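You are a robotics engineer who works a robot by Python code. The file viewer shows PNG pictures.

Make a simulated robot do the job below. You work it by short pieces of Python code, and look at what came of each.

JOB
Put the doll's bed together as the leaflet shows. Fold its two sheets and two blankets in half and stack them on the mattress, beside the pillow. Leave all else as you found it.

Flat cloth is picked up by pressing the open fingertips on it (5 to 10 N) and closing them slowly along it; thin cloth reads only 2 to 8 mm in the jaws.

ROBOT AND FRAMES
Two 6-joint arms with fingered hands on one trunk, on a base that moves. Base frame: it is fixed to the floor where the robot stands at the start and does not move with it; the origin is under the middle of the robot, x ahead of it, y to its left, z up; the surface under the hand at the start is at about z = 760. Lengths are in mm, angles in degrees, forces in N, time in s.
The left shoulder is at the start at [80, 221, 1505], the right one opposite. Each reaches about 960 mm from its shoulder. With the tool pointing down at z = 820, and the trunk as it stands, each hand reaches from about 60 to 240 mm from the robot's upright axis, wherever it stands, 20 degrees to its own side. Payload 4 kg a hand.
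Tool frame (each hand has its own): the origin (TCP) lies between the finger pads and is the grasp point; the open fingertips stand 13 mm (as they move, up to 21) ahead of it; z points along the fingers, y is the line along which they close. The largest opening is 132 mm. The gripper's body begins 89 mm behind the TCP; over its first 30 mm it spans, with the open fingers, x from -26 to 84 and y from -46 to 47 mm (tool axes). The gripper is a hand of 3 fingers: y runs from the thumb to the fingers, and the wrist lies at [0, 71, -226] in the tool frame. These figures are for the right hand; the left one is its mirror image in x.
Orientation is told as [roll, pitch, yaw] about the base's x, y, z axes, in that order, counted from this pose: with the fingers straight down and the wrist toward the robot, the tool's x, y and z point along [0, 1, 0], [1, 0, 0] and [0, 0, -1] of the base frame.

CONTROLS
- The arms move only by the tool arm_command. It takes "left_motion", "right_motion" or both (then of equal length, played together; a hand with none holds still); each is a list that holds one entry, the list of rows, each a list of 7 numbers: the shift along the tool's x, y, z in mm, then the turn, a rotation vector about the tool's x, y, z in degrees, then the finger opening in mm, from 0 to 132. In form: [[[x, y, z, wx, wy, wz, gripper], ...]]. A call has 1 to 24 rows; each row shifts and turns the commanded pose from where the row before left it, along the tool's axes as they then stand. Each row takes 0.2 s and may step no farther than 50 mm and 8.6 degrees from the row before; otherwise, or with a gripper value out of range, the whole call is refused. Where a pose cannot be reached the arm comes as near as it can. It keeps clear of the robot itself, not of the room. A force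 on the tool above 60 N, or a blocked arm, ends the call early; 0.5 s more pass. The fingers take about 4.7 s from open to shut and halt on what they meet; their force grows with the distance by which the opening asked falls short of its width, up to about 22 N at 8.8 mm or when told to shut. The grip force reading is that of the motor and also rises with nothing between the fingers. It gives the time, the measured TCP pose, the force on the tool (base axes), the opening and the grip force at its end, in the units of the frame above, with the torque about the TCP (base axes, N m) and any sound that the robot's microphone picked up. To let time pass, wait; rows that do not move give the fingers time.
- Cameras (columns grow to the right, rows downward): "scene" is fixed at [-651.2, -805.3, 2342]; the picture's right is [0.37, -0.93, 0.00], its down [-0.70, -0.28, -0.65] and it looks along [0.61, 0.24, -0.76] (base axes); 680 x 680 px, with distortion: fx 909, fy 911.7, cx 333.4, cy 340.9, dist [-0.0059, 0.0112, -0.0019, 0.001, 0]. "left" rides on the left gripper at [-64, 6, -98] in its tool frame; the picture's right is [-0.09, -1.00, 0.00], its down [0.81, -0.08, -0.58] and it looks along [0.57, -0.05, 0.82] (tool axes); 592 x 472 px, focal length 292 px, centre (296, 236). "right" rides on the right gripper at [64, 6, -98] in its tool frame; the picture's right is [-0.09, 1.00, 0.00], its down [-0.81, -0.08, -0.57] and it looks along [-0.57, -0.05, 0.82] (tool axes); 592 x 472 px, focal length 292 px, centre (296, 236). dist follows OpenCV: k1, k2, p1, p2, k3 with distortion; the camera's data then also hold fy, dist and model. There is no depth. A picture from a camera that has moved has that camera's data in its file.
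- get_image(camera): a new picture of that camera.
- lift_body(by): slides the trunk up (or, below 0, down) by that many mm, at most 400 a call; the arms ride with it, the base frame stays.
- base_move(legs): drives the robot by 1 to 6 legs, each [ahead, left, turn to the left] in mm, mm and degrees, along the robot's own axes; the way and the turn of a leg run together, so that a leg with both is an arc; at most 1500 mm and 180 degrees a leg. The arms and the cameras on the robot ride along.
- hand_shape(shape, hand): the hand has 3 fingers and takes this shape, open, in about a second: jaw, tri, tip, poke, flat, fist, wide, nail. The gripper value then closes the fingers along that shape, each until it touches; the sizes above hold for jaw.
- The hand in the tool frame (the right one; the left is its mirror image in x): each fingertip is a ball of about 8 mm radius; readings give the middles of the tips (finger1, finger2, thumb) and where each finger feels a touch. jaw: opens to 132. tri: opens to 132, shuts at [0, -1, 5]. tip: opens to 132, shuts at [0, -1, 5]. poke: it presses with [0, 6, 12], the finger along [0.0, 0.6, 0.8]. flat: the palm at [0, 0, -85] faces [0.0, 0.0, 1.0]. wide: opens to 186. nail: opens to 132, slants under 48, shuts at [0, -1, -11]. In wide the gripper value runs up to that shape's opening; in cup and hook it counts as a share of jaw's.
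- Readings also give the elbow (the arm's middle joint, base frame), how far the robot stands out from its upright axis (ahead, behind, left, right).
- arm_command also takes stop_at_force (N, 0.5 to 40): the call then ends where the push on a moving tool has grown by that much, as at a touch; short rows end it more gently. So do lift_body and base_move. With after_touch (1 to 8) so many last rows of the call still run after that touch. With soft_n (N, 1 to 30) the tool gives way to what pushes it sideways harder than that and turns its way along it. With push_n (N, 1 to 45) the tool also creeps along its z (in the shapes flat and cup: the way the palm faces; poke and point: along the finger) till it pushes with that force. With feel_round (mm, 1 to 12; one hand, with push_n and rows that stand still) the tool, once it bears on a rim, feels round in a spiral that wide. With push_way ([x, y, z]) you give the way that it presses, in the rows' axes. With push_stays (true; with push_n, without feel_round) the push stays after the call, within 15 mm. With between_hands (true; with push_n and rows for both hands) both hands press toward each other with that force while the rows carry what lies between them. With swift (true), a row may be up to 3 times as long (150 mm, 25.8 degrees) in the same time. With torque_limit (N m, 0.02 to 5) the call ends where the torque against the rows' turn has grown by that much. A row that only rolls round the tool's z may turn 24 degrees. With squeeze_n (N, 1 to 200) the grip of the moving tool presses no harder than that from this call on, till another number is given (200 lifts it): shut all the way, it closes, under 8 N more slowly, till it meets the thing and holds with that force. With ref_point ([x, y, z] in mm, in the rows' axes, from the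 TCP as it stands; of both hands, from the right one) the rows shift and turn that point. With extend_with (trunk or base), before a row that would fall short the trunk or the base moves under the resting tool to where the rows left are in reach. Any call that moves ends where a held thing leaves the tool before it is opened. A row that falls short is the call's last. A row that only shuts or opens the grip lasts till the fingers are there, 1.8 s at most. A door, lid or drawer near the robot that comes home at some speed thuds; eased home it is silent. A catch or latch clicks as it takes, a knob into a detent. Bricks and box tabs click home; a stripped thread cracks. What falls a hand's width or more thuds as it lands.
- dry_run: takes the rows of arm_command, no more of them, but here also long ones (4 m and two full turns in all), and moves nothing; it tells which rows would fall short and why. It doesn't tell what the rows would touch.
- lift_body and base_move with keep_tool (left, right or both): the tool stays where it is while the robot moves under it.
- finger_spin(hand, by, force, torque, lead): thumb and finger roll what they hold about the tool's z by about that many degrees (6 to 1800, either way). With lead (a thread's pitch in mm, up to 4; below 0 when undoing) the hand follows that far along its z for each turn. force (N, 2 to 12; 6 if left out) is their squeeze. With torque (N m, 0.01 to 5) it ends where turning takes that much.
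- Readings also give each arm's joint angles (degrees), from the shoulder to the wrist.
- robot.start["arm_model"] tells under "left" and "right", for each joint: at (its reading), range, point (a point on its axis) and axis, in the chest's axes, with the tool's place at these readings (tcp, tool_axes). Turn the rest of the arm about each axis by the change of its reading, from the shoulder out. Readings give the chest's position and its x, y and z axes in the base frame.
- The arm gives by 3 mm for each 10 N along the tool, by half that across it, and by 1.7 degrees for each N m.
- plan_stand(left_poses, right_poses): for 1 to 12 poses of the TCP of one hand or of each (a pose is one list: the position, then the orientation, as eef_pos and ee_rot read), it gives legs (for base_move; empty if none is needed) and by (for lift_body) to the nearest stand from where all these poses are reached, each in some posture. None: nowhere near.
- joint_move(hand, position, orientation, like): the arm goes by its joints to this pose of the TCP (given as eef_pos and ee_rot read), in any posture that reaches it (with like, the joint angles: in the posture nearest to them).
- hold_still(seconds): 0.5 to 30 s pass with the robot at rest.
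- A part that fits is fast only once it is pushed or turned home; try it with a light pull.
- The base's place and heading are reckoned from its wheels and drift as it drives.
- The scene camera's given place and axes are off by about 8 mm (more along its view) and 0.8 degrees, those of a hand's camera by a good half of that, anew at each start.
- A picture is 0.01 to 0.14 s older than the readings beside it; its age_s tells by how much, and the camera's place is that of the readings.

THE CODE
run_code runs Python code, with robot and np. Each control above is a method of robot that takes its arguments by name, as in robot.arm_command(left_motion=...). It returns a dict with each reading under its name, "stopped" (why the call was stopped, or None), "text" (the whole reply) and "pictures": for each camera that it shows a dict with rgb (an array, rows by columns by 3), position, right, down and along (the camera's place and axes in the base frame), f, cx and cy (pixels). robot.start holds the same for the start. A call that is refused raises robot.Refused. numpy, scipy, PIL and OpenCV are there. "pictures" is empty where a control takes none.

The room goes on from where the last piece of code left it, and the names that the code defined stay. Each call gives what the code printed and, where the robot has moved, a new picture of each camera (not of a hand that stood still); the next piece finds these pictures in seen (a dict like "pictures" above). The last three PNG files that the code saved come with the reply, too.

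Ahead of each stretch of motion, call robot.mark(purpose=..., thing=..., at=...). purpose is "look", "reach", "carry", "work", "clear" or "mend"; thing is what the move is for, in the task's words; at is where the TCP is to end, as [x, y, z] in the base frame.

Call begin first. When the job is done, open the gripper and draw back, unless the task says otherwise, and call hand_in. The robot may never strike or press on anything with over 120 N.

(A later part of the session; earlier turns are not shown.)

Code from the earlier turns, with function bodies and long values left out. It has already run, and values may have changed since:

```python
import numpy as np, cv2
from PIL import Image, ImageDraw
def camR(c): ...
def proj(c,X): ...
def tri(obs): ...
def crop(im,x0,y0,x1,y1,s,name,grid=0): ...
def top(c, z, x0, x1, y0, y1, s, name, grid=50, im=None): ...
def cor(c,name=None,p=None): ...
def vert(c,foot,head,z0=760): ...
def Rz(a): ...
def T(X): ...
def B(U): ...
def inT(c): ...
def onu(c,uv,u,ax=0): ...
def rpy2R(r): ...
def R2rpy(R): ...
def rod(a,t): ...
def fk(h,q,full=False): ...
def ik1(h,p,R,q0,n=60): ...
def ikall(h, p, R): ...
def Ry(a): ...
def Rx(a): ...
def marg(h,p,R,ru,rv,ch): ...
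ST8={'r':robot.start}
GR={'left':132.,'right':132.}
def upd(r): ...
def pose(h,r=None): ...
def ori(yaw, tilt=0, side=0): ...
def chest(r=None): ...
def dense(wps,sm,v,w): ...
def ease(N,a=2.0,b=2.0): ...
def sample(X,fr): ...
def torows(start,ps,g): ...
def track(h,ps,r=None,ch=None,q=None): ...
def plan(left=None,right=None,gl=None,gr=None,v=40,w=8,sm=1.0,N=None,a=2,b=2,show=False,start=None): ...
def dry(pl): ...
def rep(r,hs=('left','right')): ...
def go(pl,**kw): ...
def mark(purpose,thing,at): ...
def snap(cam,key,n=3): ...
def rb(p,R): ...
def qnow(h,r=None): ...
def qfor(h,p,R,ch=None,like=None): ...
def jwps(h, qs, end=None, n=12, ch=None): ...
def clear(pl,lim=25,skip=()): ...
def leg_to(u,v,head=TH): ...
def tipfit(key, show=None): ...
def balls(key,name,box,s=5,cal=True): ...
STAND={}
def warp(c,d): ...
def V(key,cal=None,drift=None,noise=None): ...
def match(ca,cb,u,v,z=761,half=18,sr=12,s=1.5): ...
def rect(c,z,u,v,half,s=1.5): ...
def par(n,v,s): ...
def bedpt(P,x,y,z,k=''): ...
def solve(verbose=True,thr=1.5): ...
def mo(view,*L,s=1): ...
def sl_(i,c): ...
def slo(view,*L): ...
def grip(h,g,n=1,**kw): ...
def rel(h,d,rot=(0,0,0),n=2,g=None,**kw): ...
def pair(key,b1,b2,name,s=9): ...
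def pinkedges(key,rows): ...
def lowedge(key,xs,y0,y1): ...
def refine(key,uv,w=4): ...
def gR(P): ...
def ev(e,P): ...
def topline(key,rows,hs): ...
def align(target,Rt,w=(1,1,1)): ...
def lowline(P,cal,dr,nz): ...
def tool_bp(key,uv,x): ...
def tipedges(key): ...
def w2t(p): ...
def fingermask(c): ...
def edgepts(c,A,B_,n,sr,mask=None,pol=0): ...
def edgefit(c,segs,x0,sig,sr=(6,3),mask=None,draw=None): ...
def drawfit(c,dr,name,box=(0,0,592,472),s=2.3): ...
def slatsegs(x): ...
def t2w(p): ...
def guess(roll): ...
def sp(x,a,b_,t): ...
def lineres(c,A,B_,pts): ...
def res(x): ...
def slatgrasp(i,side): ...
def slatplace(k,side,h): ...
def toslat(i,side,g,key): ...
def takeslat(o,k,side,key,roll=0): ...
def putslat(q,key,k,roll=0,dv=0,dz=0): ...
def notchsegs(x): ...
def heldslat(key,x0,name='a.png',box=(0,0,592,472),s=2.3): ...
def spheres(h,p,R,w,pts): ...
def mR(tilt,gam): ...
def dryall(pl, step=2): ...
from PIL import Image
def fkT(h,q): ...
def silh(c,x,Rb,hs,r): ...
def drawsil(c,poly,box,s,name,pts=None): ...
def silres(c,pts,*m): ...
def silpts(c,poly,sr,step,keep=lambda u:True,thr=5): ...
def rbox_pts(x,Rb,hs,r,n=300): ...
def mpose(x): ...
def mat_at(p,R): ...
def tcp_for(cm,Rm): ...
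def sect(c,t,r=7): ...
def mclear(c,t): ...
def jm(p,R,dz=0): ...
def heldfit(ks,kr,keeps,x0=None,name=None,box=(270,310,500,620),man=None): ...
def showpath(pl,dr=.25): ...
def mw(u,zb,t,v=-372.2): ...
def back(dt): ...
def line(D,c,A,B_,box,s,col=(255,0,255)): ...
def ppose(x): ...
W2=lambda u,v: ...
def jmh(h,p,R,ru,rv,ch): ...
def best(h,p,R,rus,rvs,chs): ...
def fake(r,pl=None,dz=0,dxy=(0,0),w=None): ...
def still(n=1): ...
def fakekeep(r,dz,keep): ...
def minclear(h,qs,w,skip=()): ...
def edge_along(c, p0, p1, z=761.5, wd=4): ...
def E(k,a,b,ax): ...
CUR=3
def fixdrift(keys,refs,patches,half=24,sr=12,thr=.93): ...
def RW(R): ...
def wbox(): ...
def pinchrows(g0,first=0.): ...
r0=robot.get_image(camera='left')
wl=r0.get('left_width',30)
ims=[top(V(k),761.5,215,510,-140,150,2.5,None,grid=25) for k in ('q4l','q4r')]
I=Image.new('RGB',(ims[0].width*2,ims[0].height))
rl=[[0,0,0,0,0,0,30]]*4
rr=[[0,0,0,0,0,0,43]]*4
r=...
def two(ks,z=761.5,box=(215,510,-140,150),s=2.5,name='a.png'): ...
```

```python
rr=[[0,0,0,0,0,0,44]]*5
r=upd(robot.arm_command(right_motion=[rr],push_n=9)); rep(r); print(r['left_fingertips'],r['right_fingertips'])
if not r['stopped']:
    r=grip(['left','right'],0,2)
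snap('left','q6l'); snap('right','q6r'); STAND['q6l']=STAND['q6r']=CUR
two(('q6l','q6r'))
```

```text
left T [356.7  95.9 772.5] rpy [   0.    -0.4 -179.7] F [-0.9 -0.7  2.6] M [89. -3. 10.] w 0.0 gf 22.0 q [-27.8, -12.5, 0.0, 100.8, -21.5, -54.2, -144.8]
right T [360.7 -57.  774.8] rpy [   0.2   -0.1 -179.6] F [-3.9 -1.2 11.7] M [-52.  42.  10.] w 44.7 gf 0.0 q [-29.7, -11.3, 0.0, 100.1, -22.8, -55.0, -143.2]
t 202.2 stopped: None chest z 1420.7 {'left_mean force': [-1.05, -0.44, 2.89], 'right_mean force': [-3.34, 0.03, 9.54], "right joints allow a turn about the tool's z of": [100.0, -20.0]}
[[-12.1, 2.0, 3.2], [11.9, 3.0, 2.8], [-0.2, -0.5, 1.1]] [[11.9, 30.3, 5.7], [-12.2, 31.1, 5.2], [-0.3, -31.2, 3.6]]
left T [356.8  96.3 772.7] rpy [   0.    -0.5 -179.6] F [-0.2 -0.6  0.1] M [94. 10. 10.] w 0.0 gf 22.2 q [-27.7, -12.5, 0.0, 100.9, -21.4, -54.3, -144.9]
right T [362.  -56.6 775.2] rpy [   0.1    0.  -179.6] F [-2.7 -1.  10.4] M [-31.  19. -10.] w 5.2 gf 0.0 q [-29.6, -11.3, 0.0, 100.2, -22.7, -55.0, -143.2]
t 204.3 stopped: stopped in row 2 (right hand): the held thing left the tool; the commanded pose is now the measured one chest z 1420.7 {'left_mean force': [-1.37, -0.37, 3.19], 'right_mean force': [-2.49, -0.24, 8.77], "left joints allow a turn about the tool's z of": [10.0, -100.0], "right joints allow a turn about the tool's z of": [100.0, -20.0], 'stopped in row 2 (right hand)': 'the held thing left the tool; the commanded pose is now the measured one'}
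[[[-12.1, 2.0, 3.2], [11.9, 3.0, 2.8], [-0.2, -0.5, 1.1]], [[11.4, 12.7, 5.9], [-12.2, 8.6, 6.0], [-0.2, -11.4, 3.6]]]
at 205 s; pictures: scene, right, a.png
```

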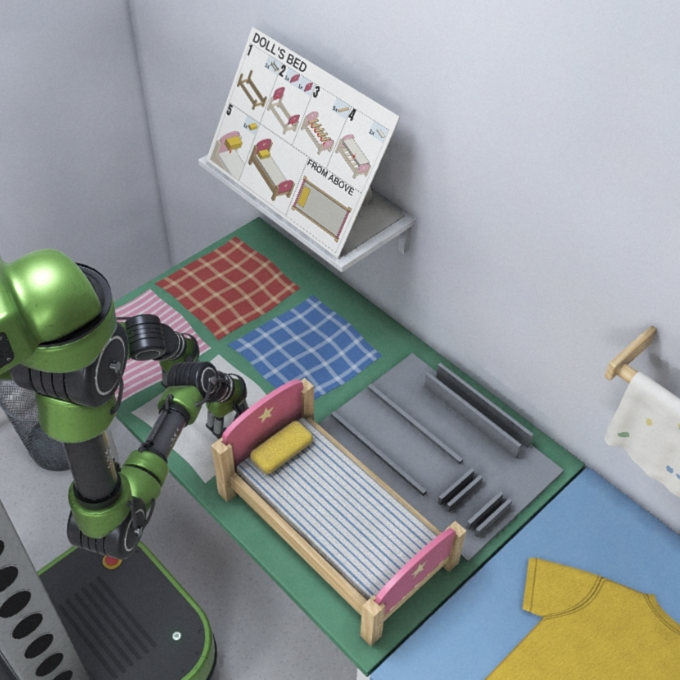

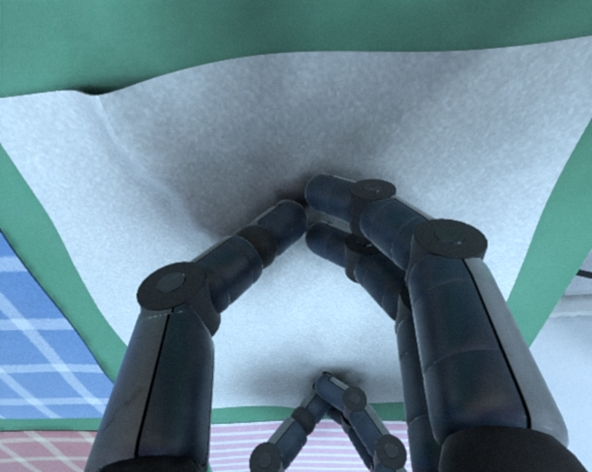

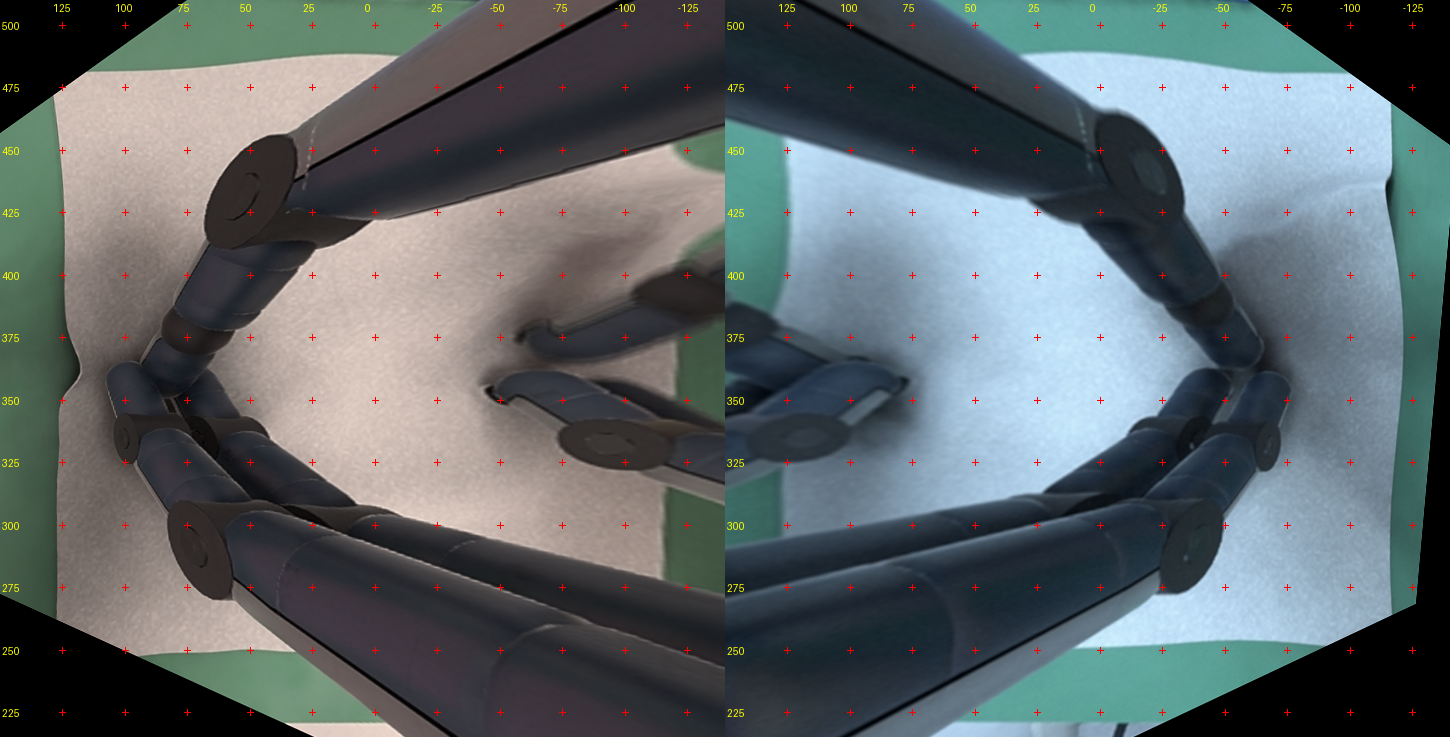

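```python
snap('left','q7l'); snap('right','q7r'); STAND['q7l']=STAND['q7r']=CUR
a=crop(V('q7l')['rgb'],200,110,400,290,4,None); b=crop(V('q7r')['rgb'],200,110,400,290,4,None)
c_=crop(V('q7r')['rgb'],270,340,390,448,6.66,None); d=crop(V('q7l')['rgb'],210,340,330,448,6.66,None)
I=Image.new('RGB',(1600,1440)); 
from PIL import ImageOps
for i,x in enumerate((a,b,c_,d)): I.paste(x.point(lambda v:255*(v/255)**.6),((i%2)*800,(i//2)*720))
I.save('a.png')
```

```text
at 205 s; pictures: a.png
```

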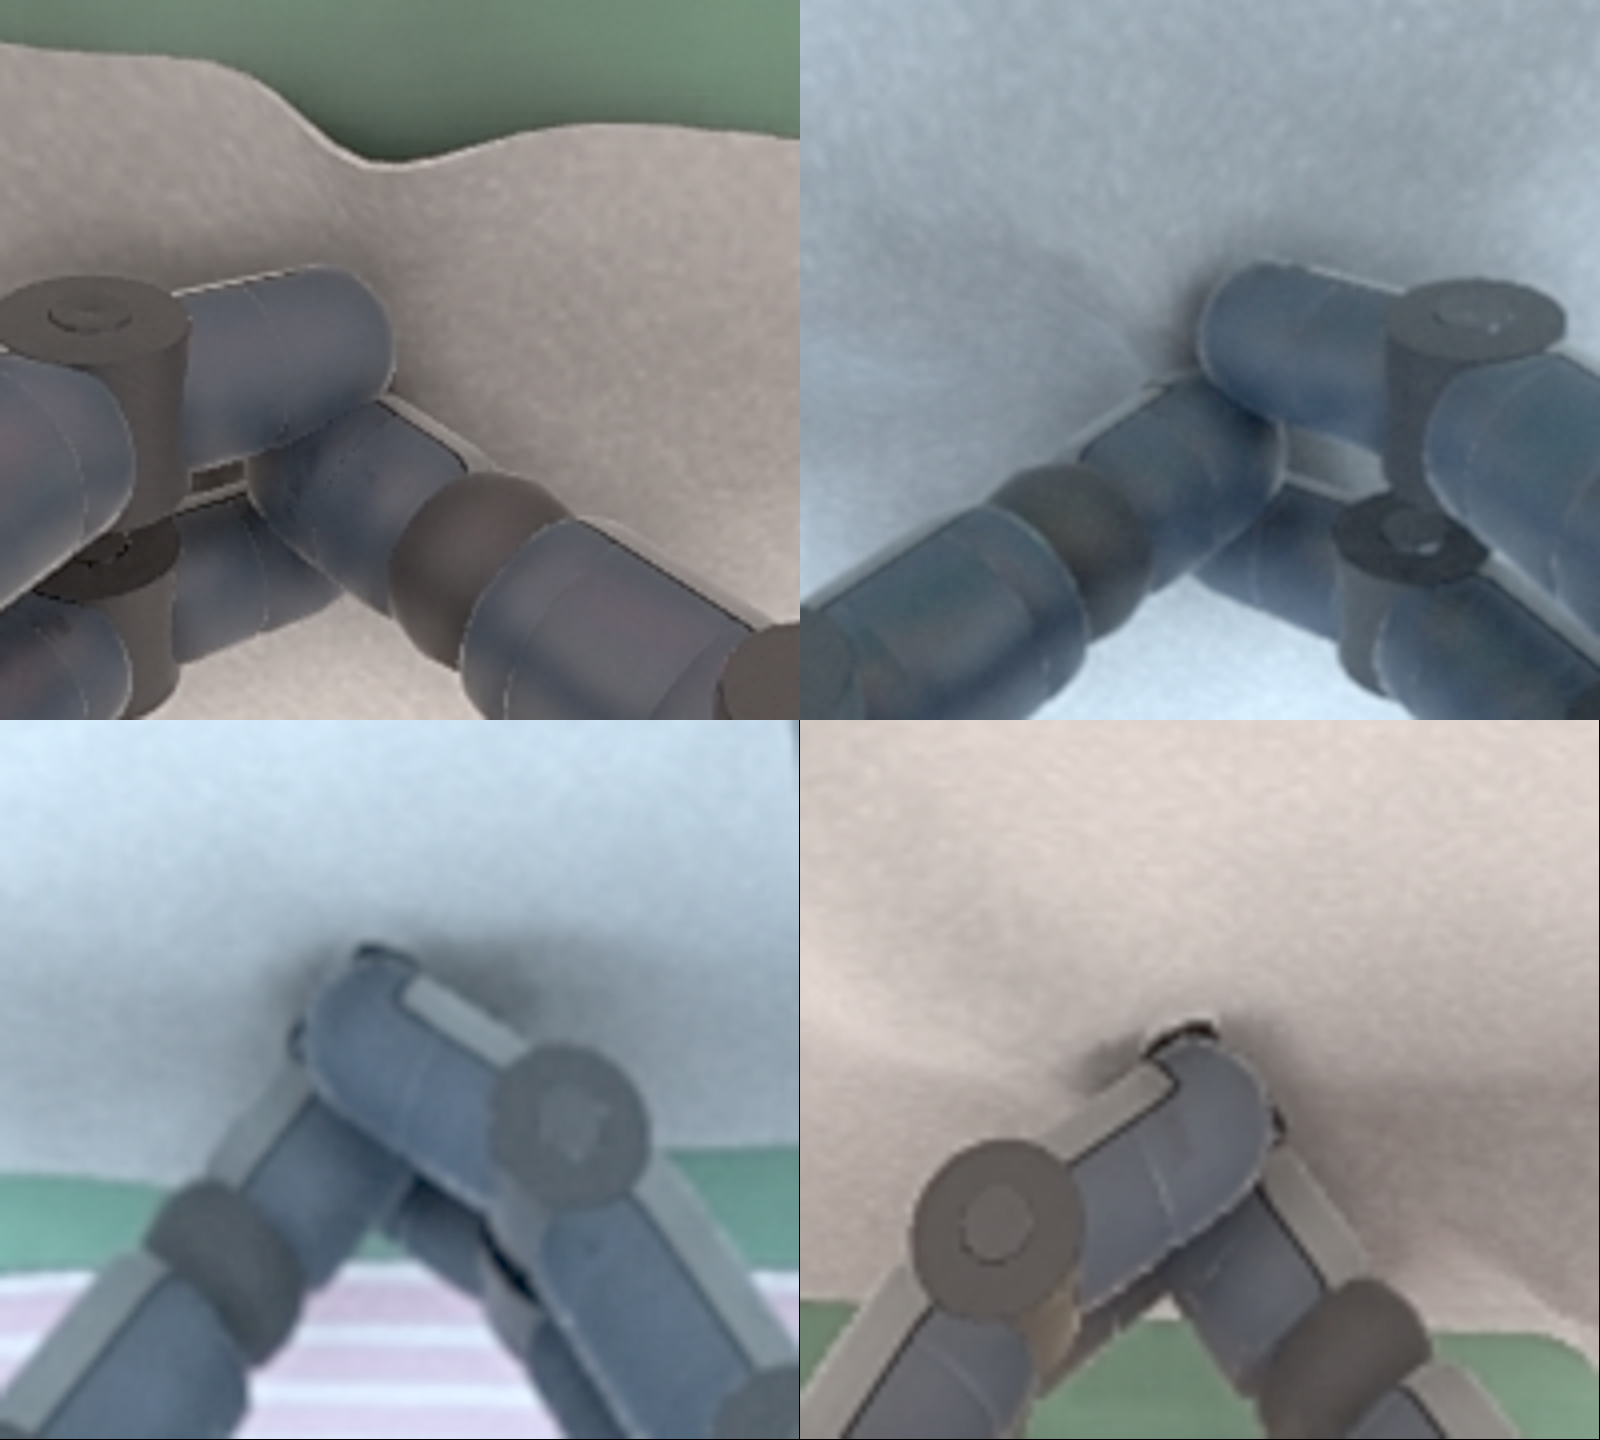

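```python
mark('work','white sheet',[361,90,796])
rows=[[0,0,-4,0,0,0,0],[0,0,-8,0,0,0,0],[0,0,-7,0,0,0,0],[0,0,-3,0,0,0,0]]
r=upd(robot.arm_command(left_motion=[rows],right_motion=[rows])); rep(r); print(r['left_fingertips'],r['right_fingertips'])
snap('left','q8l'); snap('right','q8r'); STAND['q8l']=STAND['q8r']=CUR
two(('q8l','q8r'))
```

```text
left T [357.4  96.5 794.3] rpy [   0.1   -0.5 -179.8] F [ 0.8 -0.5  0.2] M [ 95. 131.   0.] w 0.0 gf 3.3 q [-27.7, -12.9, 0.0, 105.0, -20.5, -57.6, -146.6]
right T [362.6 -56.8 793.6] rpy [   0.2   -0.2 -179.6] F [-0.1  0.  -0.5] M [ -2. -45. -20.] w 0.0 gf 10.7 q [-29.6, -11.5, 0.0, 103.5, -21.9, -58.0, -144.7]
t 206.8 stopped: None chest z 1420.6 {"left joints allow a turn about the tool's z of": [10.0, -90.0], "right joints allow a turn about the tool's z of": [90.0, -10.0]}
[[-12.3, 2.9, 5.7], [12.4, 5.3, 3.9], [0.0, -4.7, 2.8]] [[11.5, 3.8, 4.7], [-11.8, 2.4, 3.9], [-0.6, -0.2, 2.4]]
at 207 s; pictures: scene, right, left, a.png
```

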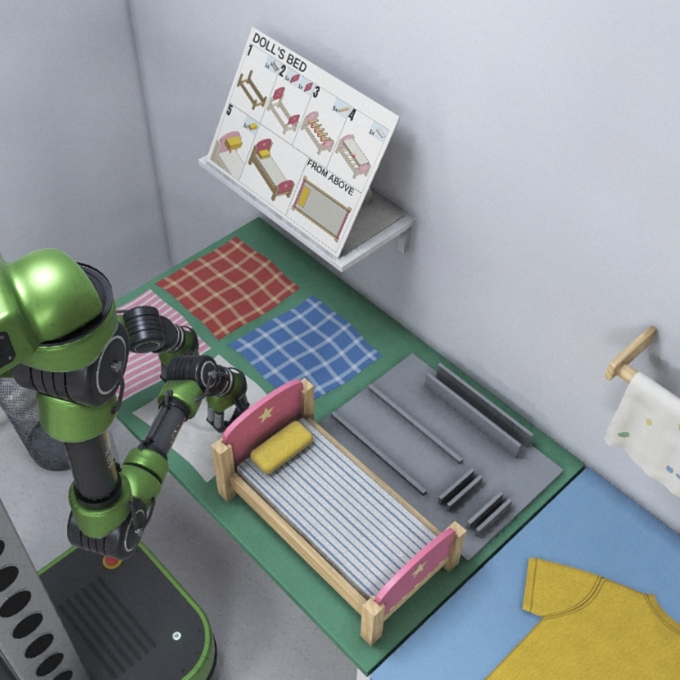

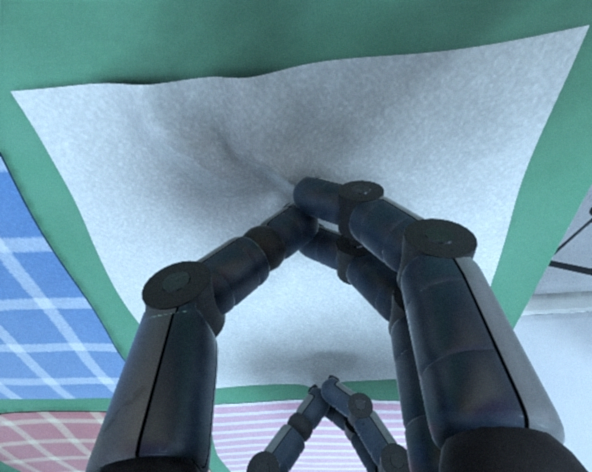

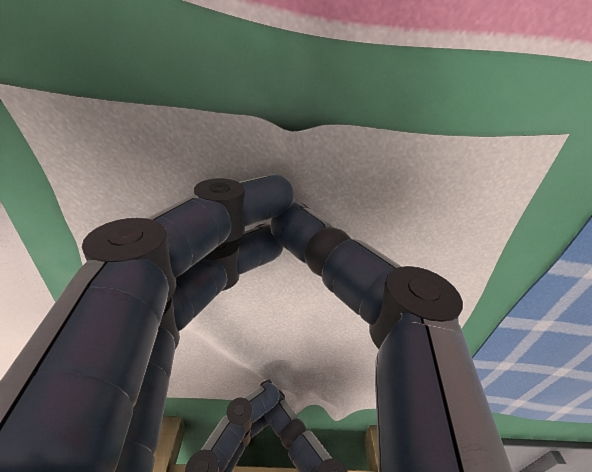

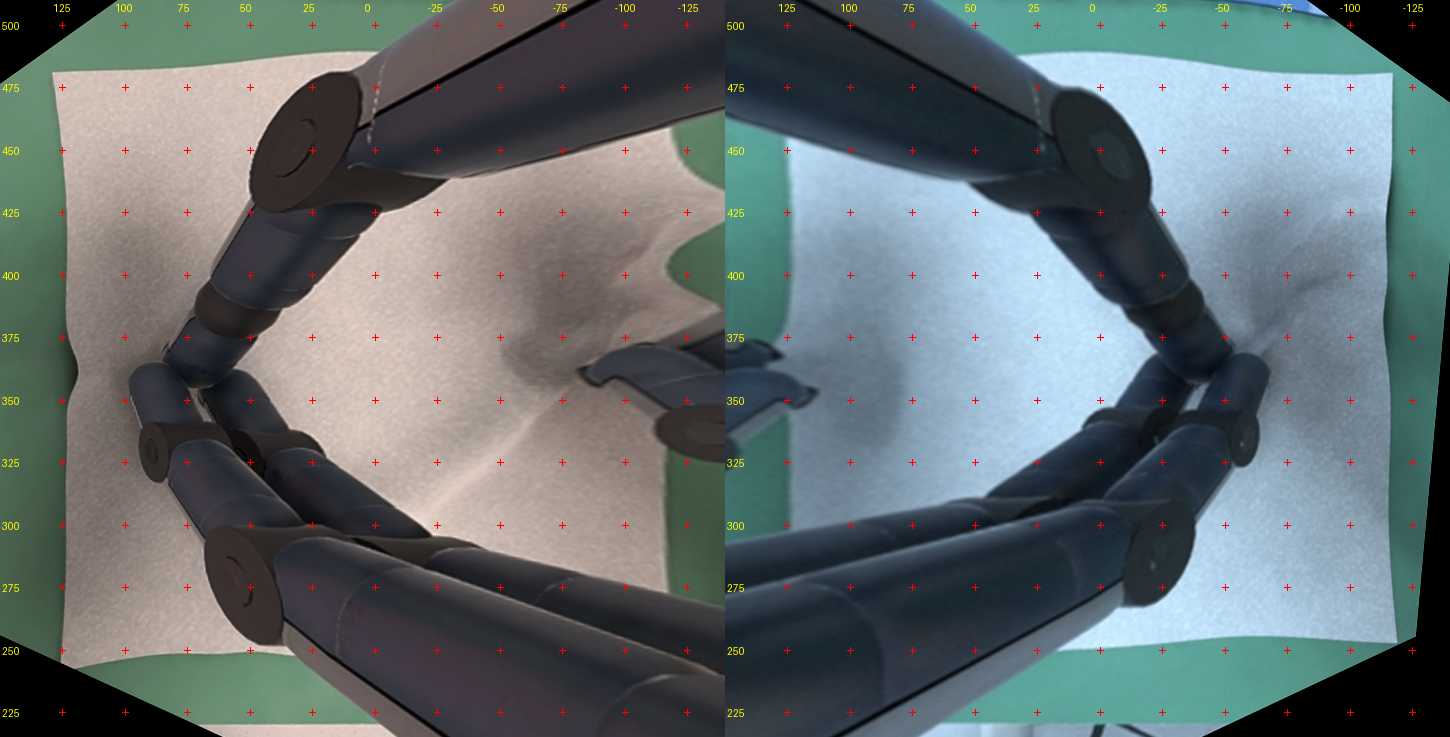

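```python
a=crop(V('q8r')['rgb'],160,80,400,296,3.33,None); b=crop(V('q8l')['rgb'],170,300,370,480,4,None)
c_=crop(V('q8r')['rgb'],270,330,390,438,6.66,None); snap('scene','sq8',6); d=crop(V('sq8')['rgb'],150,370,270,478,6.66,None)
I=Image.new('RGB',(1600,1440))
for i,x in enumerate((a,b,c_,d)): I.paste(x.point(lambda v:255*(v/255)**(1.3 if i<3 else 1)),((i%2)*800,(i//2)*720))
I.save('a.png')
```

```text
at 207 s; pictures: a.png
```

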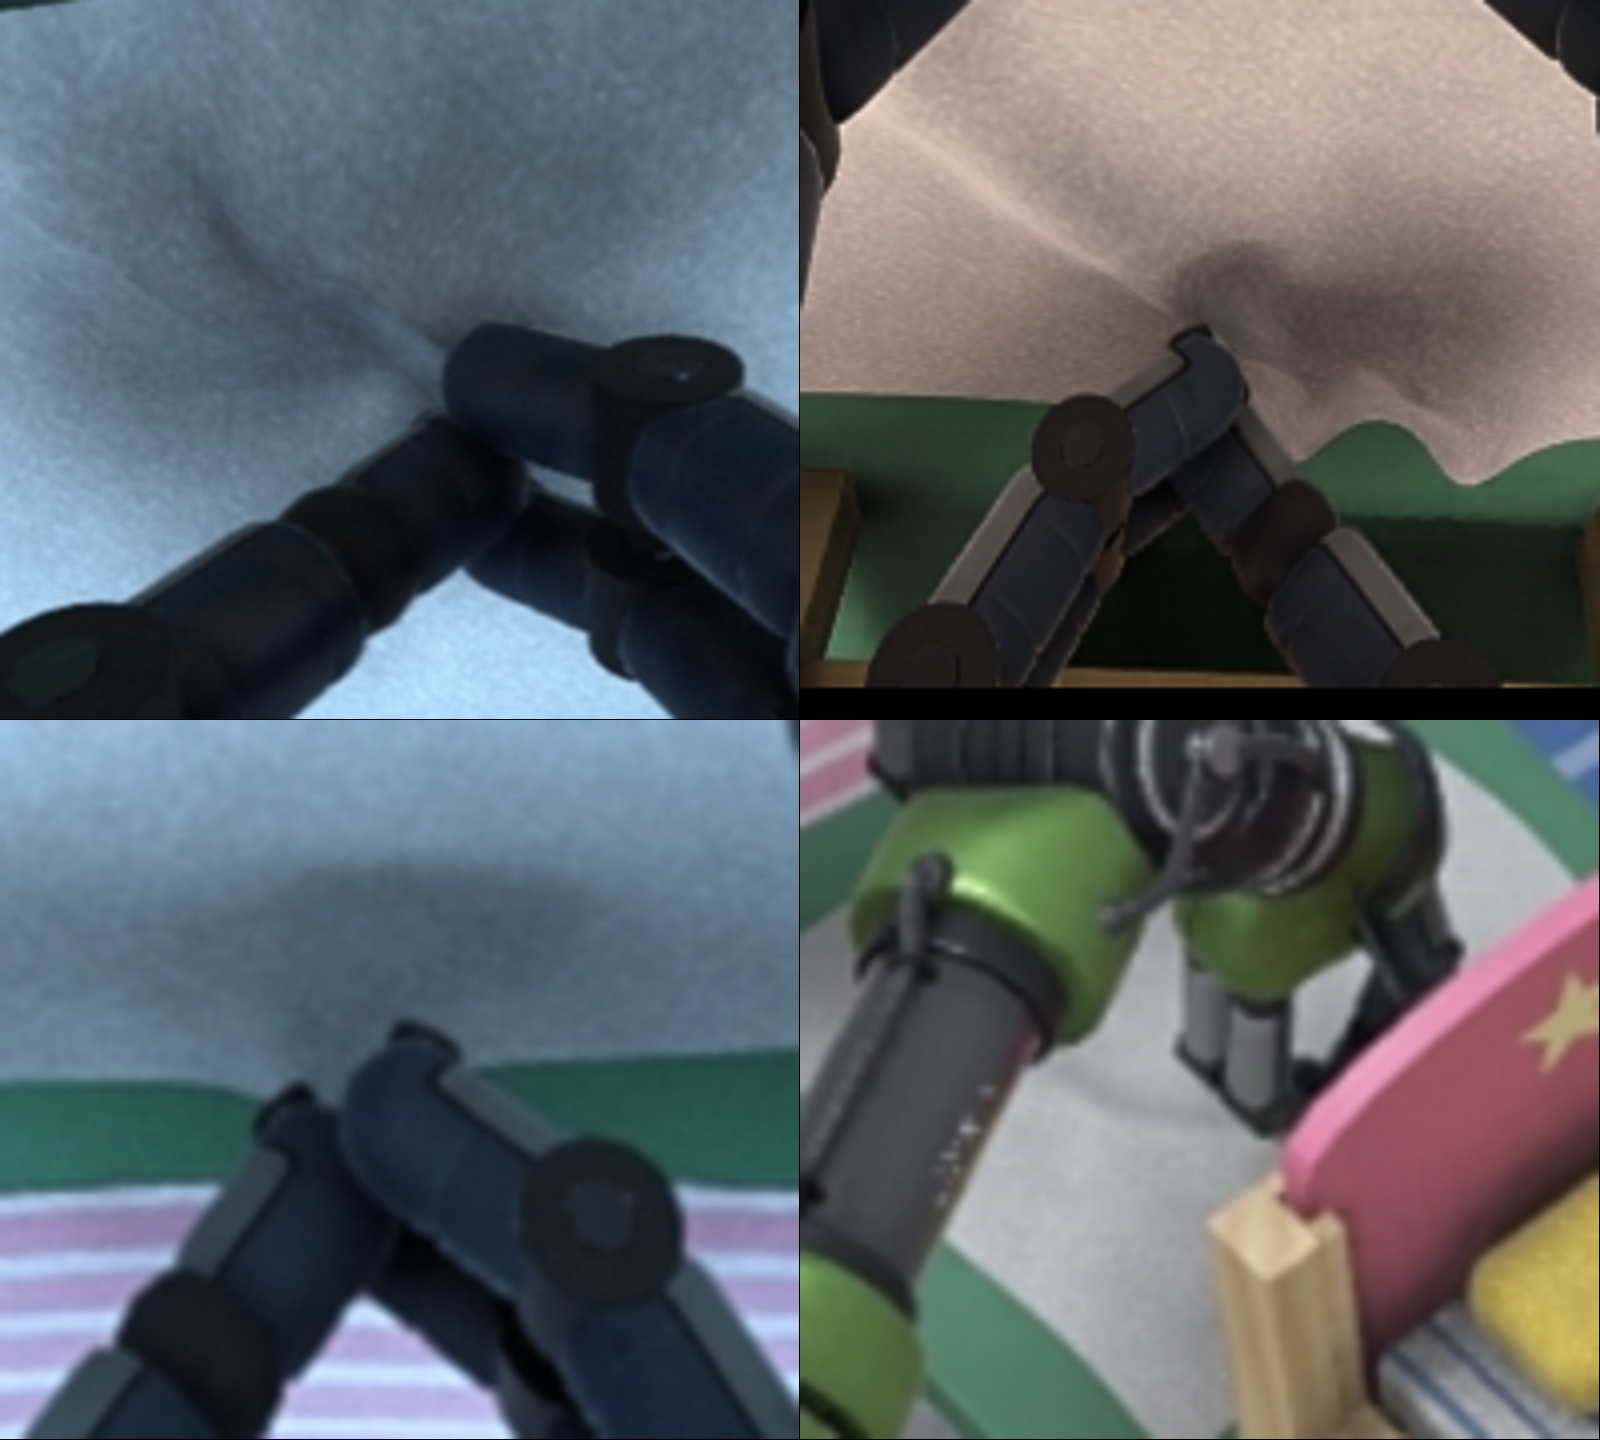

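```python
r=upd(robot.hold_still(seconds=2)); rep(r); print(r['left_fingertips'],r['right_fingertips'])
snap('left','q9l'); snap('right','q9r'); STAND['q9l']=STAND['q9r']=CUR
a=crop(V('q9r')['rgb'],160,80,400,296,3.33,None); b=crop(V('q9l')['rgb'],170,290,370,470,4,None)
I=Image.new('RGB',(1600,720))
for i,x in enumerate((a,b)): I.paste(x,((i%2)*800,(i//2)*720))
I.save('a.png')
```

```text
left T [357.6  95.8 794.7] rpy [   0.1   -0.5 -179.8] F [ 1.2 -0.4  0.2] M [ 84. 203.   0.] w 0.0 gf 3.1 q [-27.8, -12.8, 0.0, 105.0, -20.6, -57.7, -146.4]
right T [362.9 -56.7 793.4] rpy [   0.2   -0.2 -179.6] F [-0.3  0.3 -0.6] M [-38. -61. -20.] w 0.0 gf 3.3 q [-29.6, -11.5, 0.0, 103.5, -21.9, -58.0, -144.7]
t 209.2 stopped: None chest z 1420.6 {'left_mean force': [0.69, -0.9, 0.19], 'right_mean force': [-0.29, 0.22, -0.52]}
[[-12.3, 2.9, 5.7], [12.4, 5.3, 3.9], [0.0, -4.7, 2.8]] [[12.0, 5.2, 5.5], [-11.3, 2.9, 3.6], [0.6, -3.9, 2.2]]
at 209 s; pictures: scene, a.png
```

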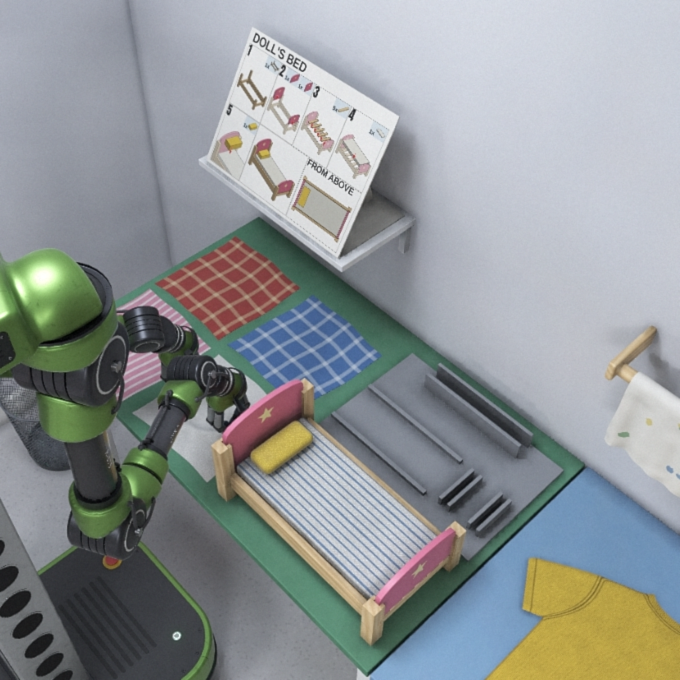

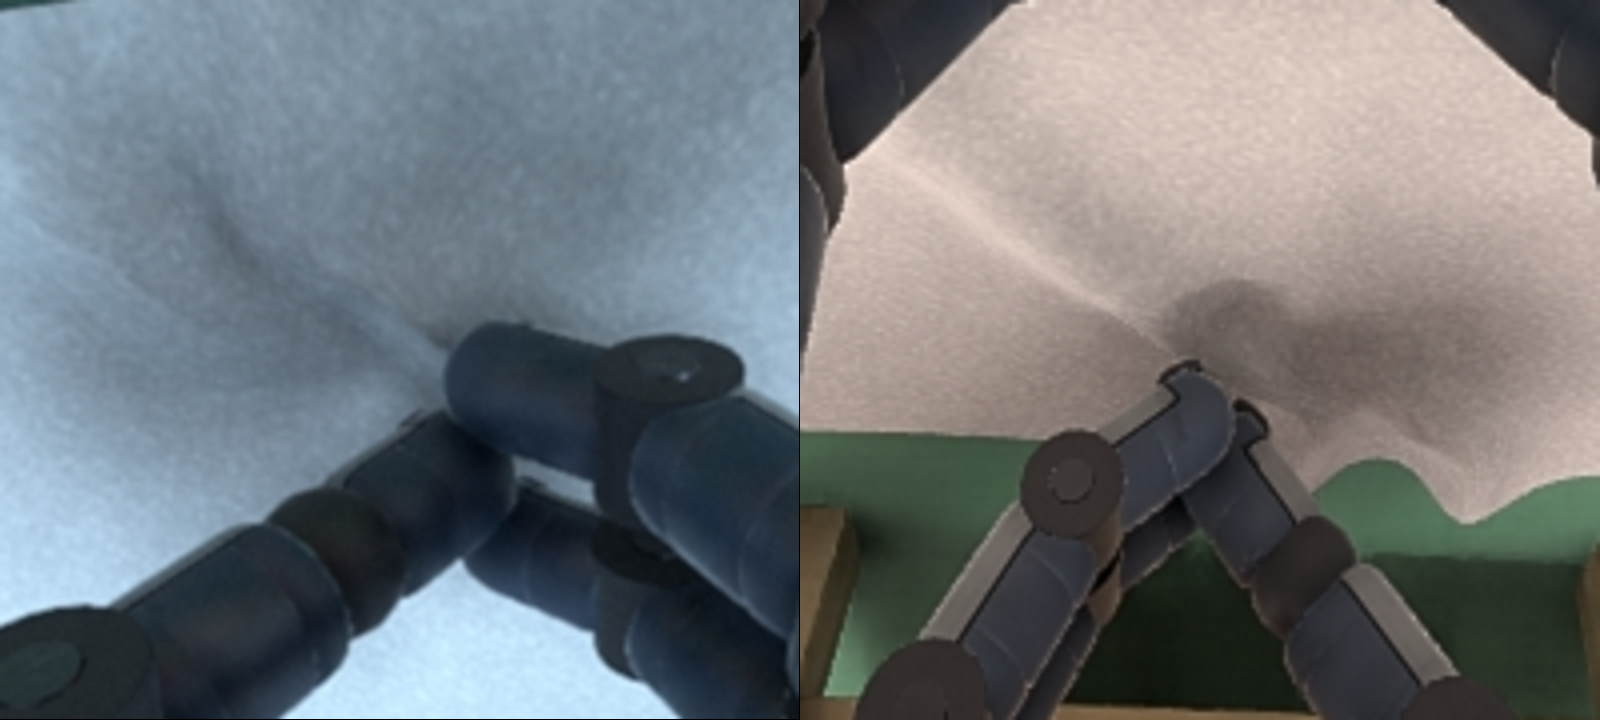

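```python
snap('left','q9l',8); snap('right','q9r',8)
def rectg(c,z,u0,u1,v0,v1,s):
    ys=v1-(np.arange(int((v1-v0)*s))+.5)/s; xs=u1-(np.arange(int((u1-u0)*s))+.5)/s; Yg,Xg=np.meshgrid(ys,xs)
    uv=proj(c,np.c_[Xg.ravel(),Yg.ravel(),np.full(Xg.size,z)]).astype(np.float32)
    return cv2.remap(c['rgb'].astype(np.float32).mean(2),uv[:,0].reshape(Xg.shape),uv[:,1].reshape(Xg.shape),cv2.INTER_CUBIC)
def sweep(ca,cb,box,zs,s=1.,s1=1.2,s2=4,w=6):
    S=[]
    for z in zs:
        a,b=[rectg(c,z,*box,s) for c in (ca,cb)]
        a,b=[(cv2.GaussianBlur(x,(0,0),s1*s)-cv2.GaussianBlur(x,(0,0),s2*s))/(cv2.GaussianBlur(x,(0,0),s2*s)+5) for x in (a,b)]; a,b=np.clip(a,-.02,.02),np.clip(b,-.02,.02)
        g=lambda x:cv2.GaussianBlur(x,(0,0),w*s); S.append(g(a*b)/np.sqrt(g(a*a)*g(b*b)+1e-12))
    S=np.array(S); return np.array(zs)[S.argmax(0)],S.max(0)
box=(230,500,-130,140); Z,Sc=sweep(V('q9l'),V('q9r'),box,np.arange(757,786,.5))
col=cv2.applyColorMap(((Z-757)/28*255).astype(np.uint8),cv2.COLORMAP_TURBO)[...,::-1]*(Sc>.45)[...,None]
I=Image.fromarray(col.astype(np.uint8)).resize((1080,1080),Image.NEAREST); D=ImageDraw.Draw(I)
for u in range(250,500,25):
    for v in range(-125,140,25):
        i,j=500-u,140-v
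        if Sc[i,j]>.45: D.text((j*4-8,i*4-5),'%.0f'%(Z[i,j]-760),fill=(255,255,255))
for h in ('left','right'):
    p=t2w(pose(h)[0]); D.ellipse([(140-p[1])*4-9,(500-p[0])*4-9,(140-p[1])*4+9,(500-p[0])*4+9],outline=(255,0,255))
I.save('a.png')
```

```text
at 209 s; pictures: a.png
```

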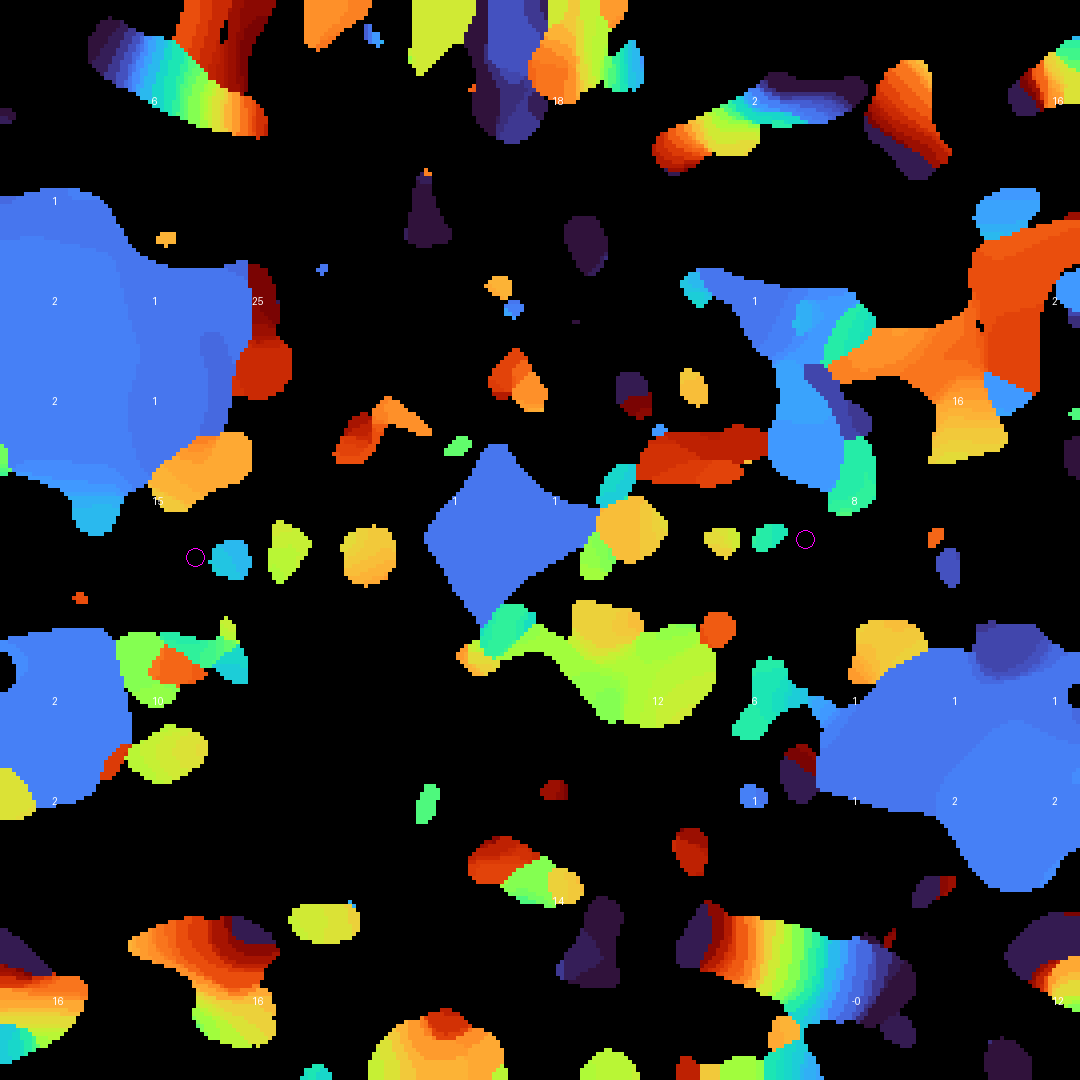

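```python
RC=Ry(.15)@ori(180)
mark('mend','white sheet',[364,90,774])
rows=[[0,0,0,0,0,0,100]]
r=upd(robot.arm_command(left_motion=[rows],right_motion=[rows])); GR['left']=GR['right']=100
snap('left','q10l'); snap('right','q10r'); STAND['q10l']=STAND['q10r']=CUR
pB=plan(left=[(w2t([364.7,90,778]),RW(RC))],right=[(w2t([370.5,-64,778]),RW(RC))],gl=100,gr=100,N=6,a=2,b=3)
r=go(pB); print(r['left_fingertips'],r['right_fingertips'])
rows=[[0,0,0,0,0,0,100]]*6
r=upd(robot.arm_command(left_motion=[rows],right_motion=[rows],push_n=7)); rep(r); print(r['left_fingertips'],r['right_fingertips'])
snap('left','q11l'); snap('right','q11r'); STAND['q11l']=STAND['q11r']=CUR
two(('q10l','q10r'),name='b.png'); two(('q11l','q11r'))
```

```text
left N 6 step 4.9 0.1 ikerr 0.0 margins [ 79.  54.  43. 143.  58.  25.] dq 1.0 qend [ -28.  -12.  101.  -21.  -55. -145.]
right N 6 step 4.7 0.1 ikerr 0.0 margins [ 78.  55.  44. 142.  57.  27.] dq 1.0 qend [ -28.  -10.  100.  -22.  -55. -145.]
left T [361.7  94.7 777.2] rpy [  -0.2   -0.3 -179.7] F [ 0.4 -0.2 -0.2] M [21. 75. 20.] w 100.9 gf 0.1 q [-27.9, -12.0, 0.0, 101.2, -21.8, -55.0, -145.0]
right T [368.  -59.5 777.7] rpy [   0.2   -0.2 -179.6] F [-0.2  0.4 -0.3] M [-60. -38. -10.] w 99.3 gf 0.0 q [-28.7, -10.8, 0.0, 100.2, -22.0, -55.2, -144.6]
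t 212.4 stopped: None chest z 1420.6 {"left joints allow a turn about the tool's z of": [10.0, -100.0], "right joints allow a turn about the tool's z of": [100.0, -10.0]}
[[-12.5, 58.0, 4.4], [11.8, 57.6, 6.0], [0.0, -59.2, 4.7]] [[12.1, 58.3, 5.3], [-12.3, 58.3, 4.3], [0.4, -58.9, 5.0]]
left T [361.6  94.5 773.4] rpy [  -0.3   -0.5 -179.8] F [0.6 0.8 6.2] M [ 15. 281. -30.] w 98.3 gf 0.1 q [-27.8, -11.7, 0.0, 100.4, -21.6, -54.7, -145.0]
right T [367.5 -59.4 773.7] rpy [   0.2   -0.4 -179.4] F [ 0.  -1.3  6.9] M [-56. 172.  30.] w 99.1 gf 0.1 q [-28.6, -10.5, 0.0, 99.3, -21.8, -54.8, -144.6]
t 213.8 stopped: None chest z 1420.7 {'left_mean force': [0.21, -0.29, 4.83], 'right_mean force': [-0.24, -1.14, 4.77], "left joints allow a turn about the tool's z of": [10.0, -100.0], "right joints allow a turn about the tool's z of": [100.0, -10.0]}
[[-12.5, 58.0, 4.4], [12.0, 58.0, 4.9], [-0.2, -59.0, 3.5]] [[12.1, 58.3, 5.3], [-12.3, 58.3, 4.3], [0.4, -58.9, 5.0]]
at 214 s; pictures: scene, right, left, b.png, a.png
```

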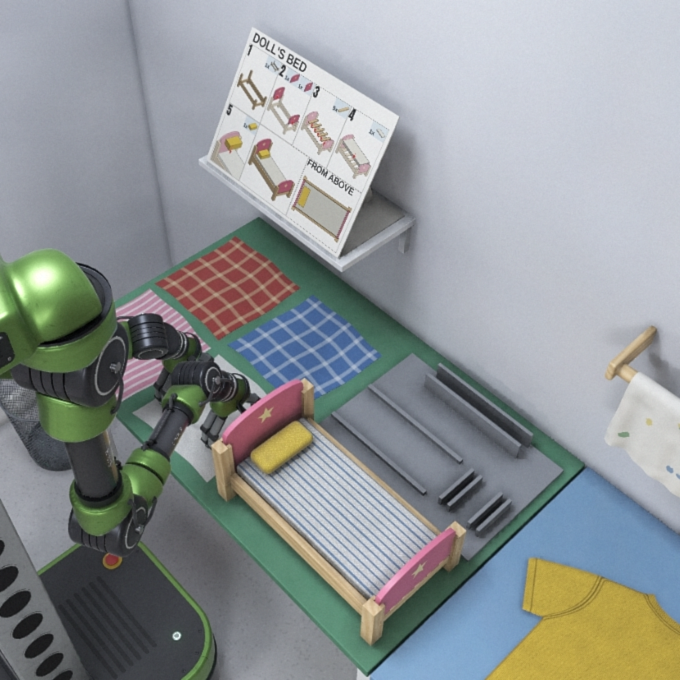

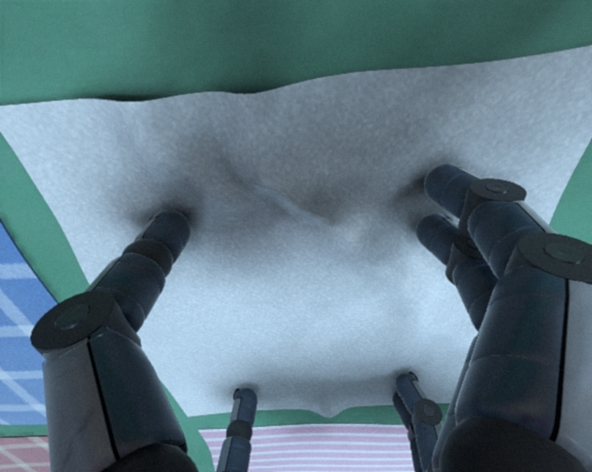

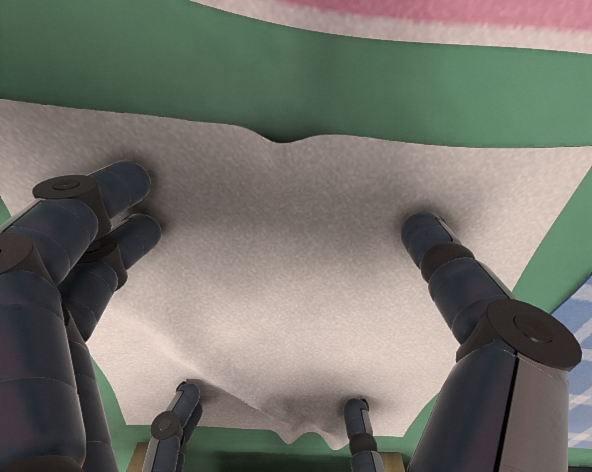

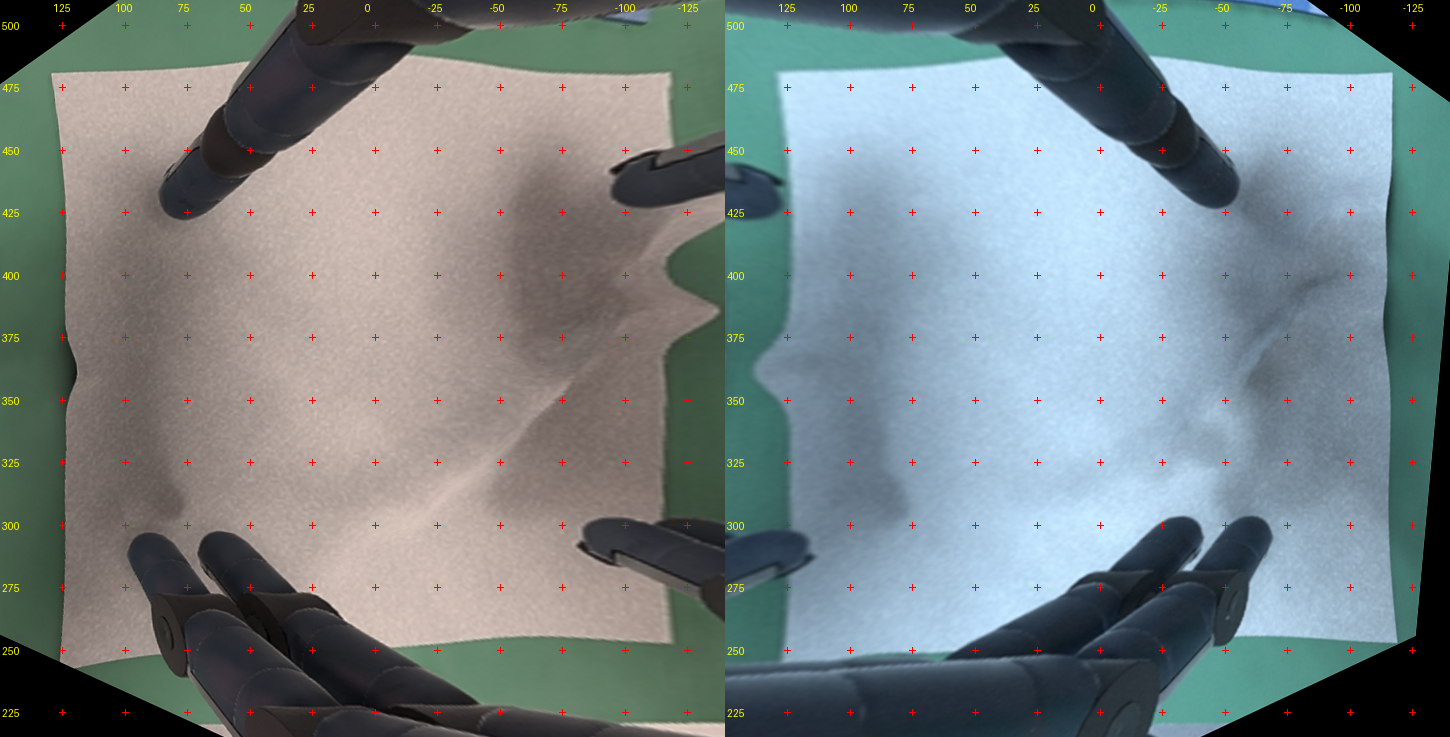

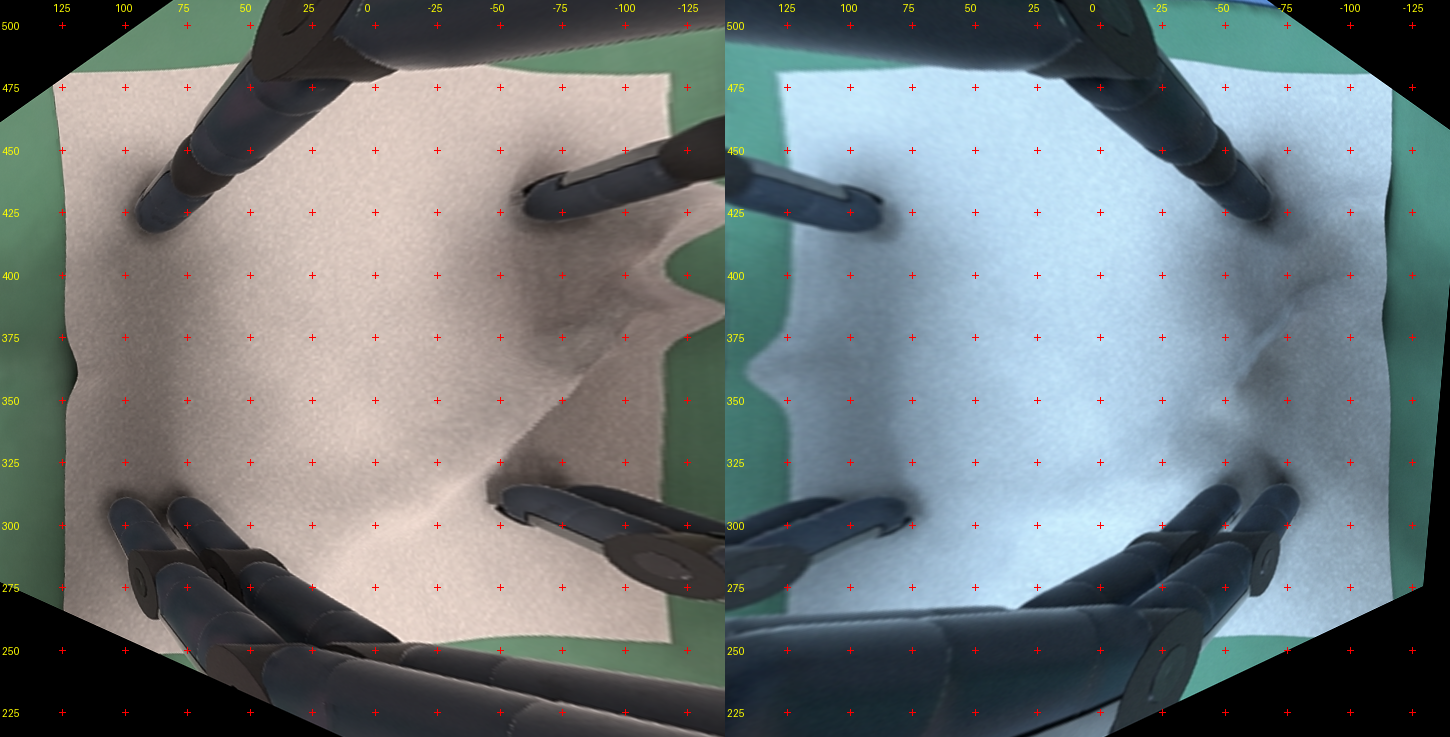

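```python
mark('work','white sheet',[364,90,774])
r=grip(['left','right'],56,1)
snap('left','q12l'); snap('right','q12r'); STAND['q12l']=STAND['q12r']=CUR
two(('q12l','q12r'))
```

```text
left T [361.2  95.  773.4] rpy [  -0.1   -0.3 -179.7] F [-1.3  0.1  5.8] M [119. 197.  10.] w 33.8 gf 3.9 q [-27.7, -11.9, 0.0, 100.4, -21.7, -54.4, -144.9]
right T [366.8 -59.2 773.5] rpy [   0.1   -0.4 -179.4] F [-1.9 -0.6  6.8] M [ 11. 170.  30.] w 31.2 gf 2.1 q [-28.6, -10.6, 0.0, 99.3, -21.8, -54.7, -144.6]
t 215.9 stopped: None chest z 1420.7 {'left_mean force': [-1.13, 0.17, 6.05], 'right_mean force': [-2.53, 0.69, 6.91], "left joints allow a turn about the tool's z of": [10.0, -100.0], "right joints allow a turn about the tool's z of": [100.0, -10.0]}
[[[-11.5, 23.6, 3.8], [11.4, 24.5, 3.8], [-0.3, -17.8, 1.0]], [[12.1, 22.2, 3.8], [-12.0, 24.6, 3.8], [0.2, -18.0, 1.8]]]
at 216 s; pictures: scene, right, left, a.png
```

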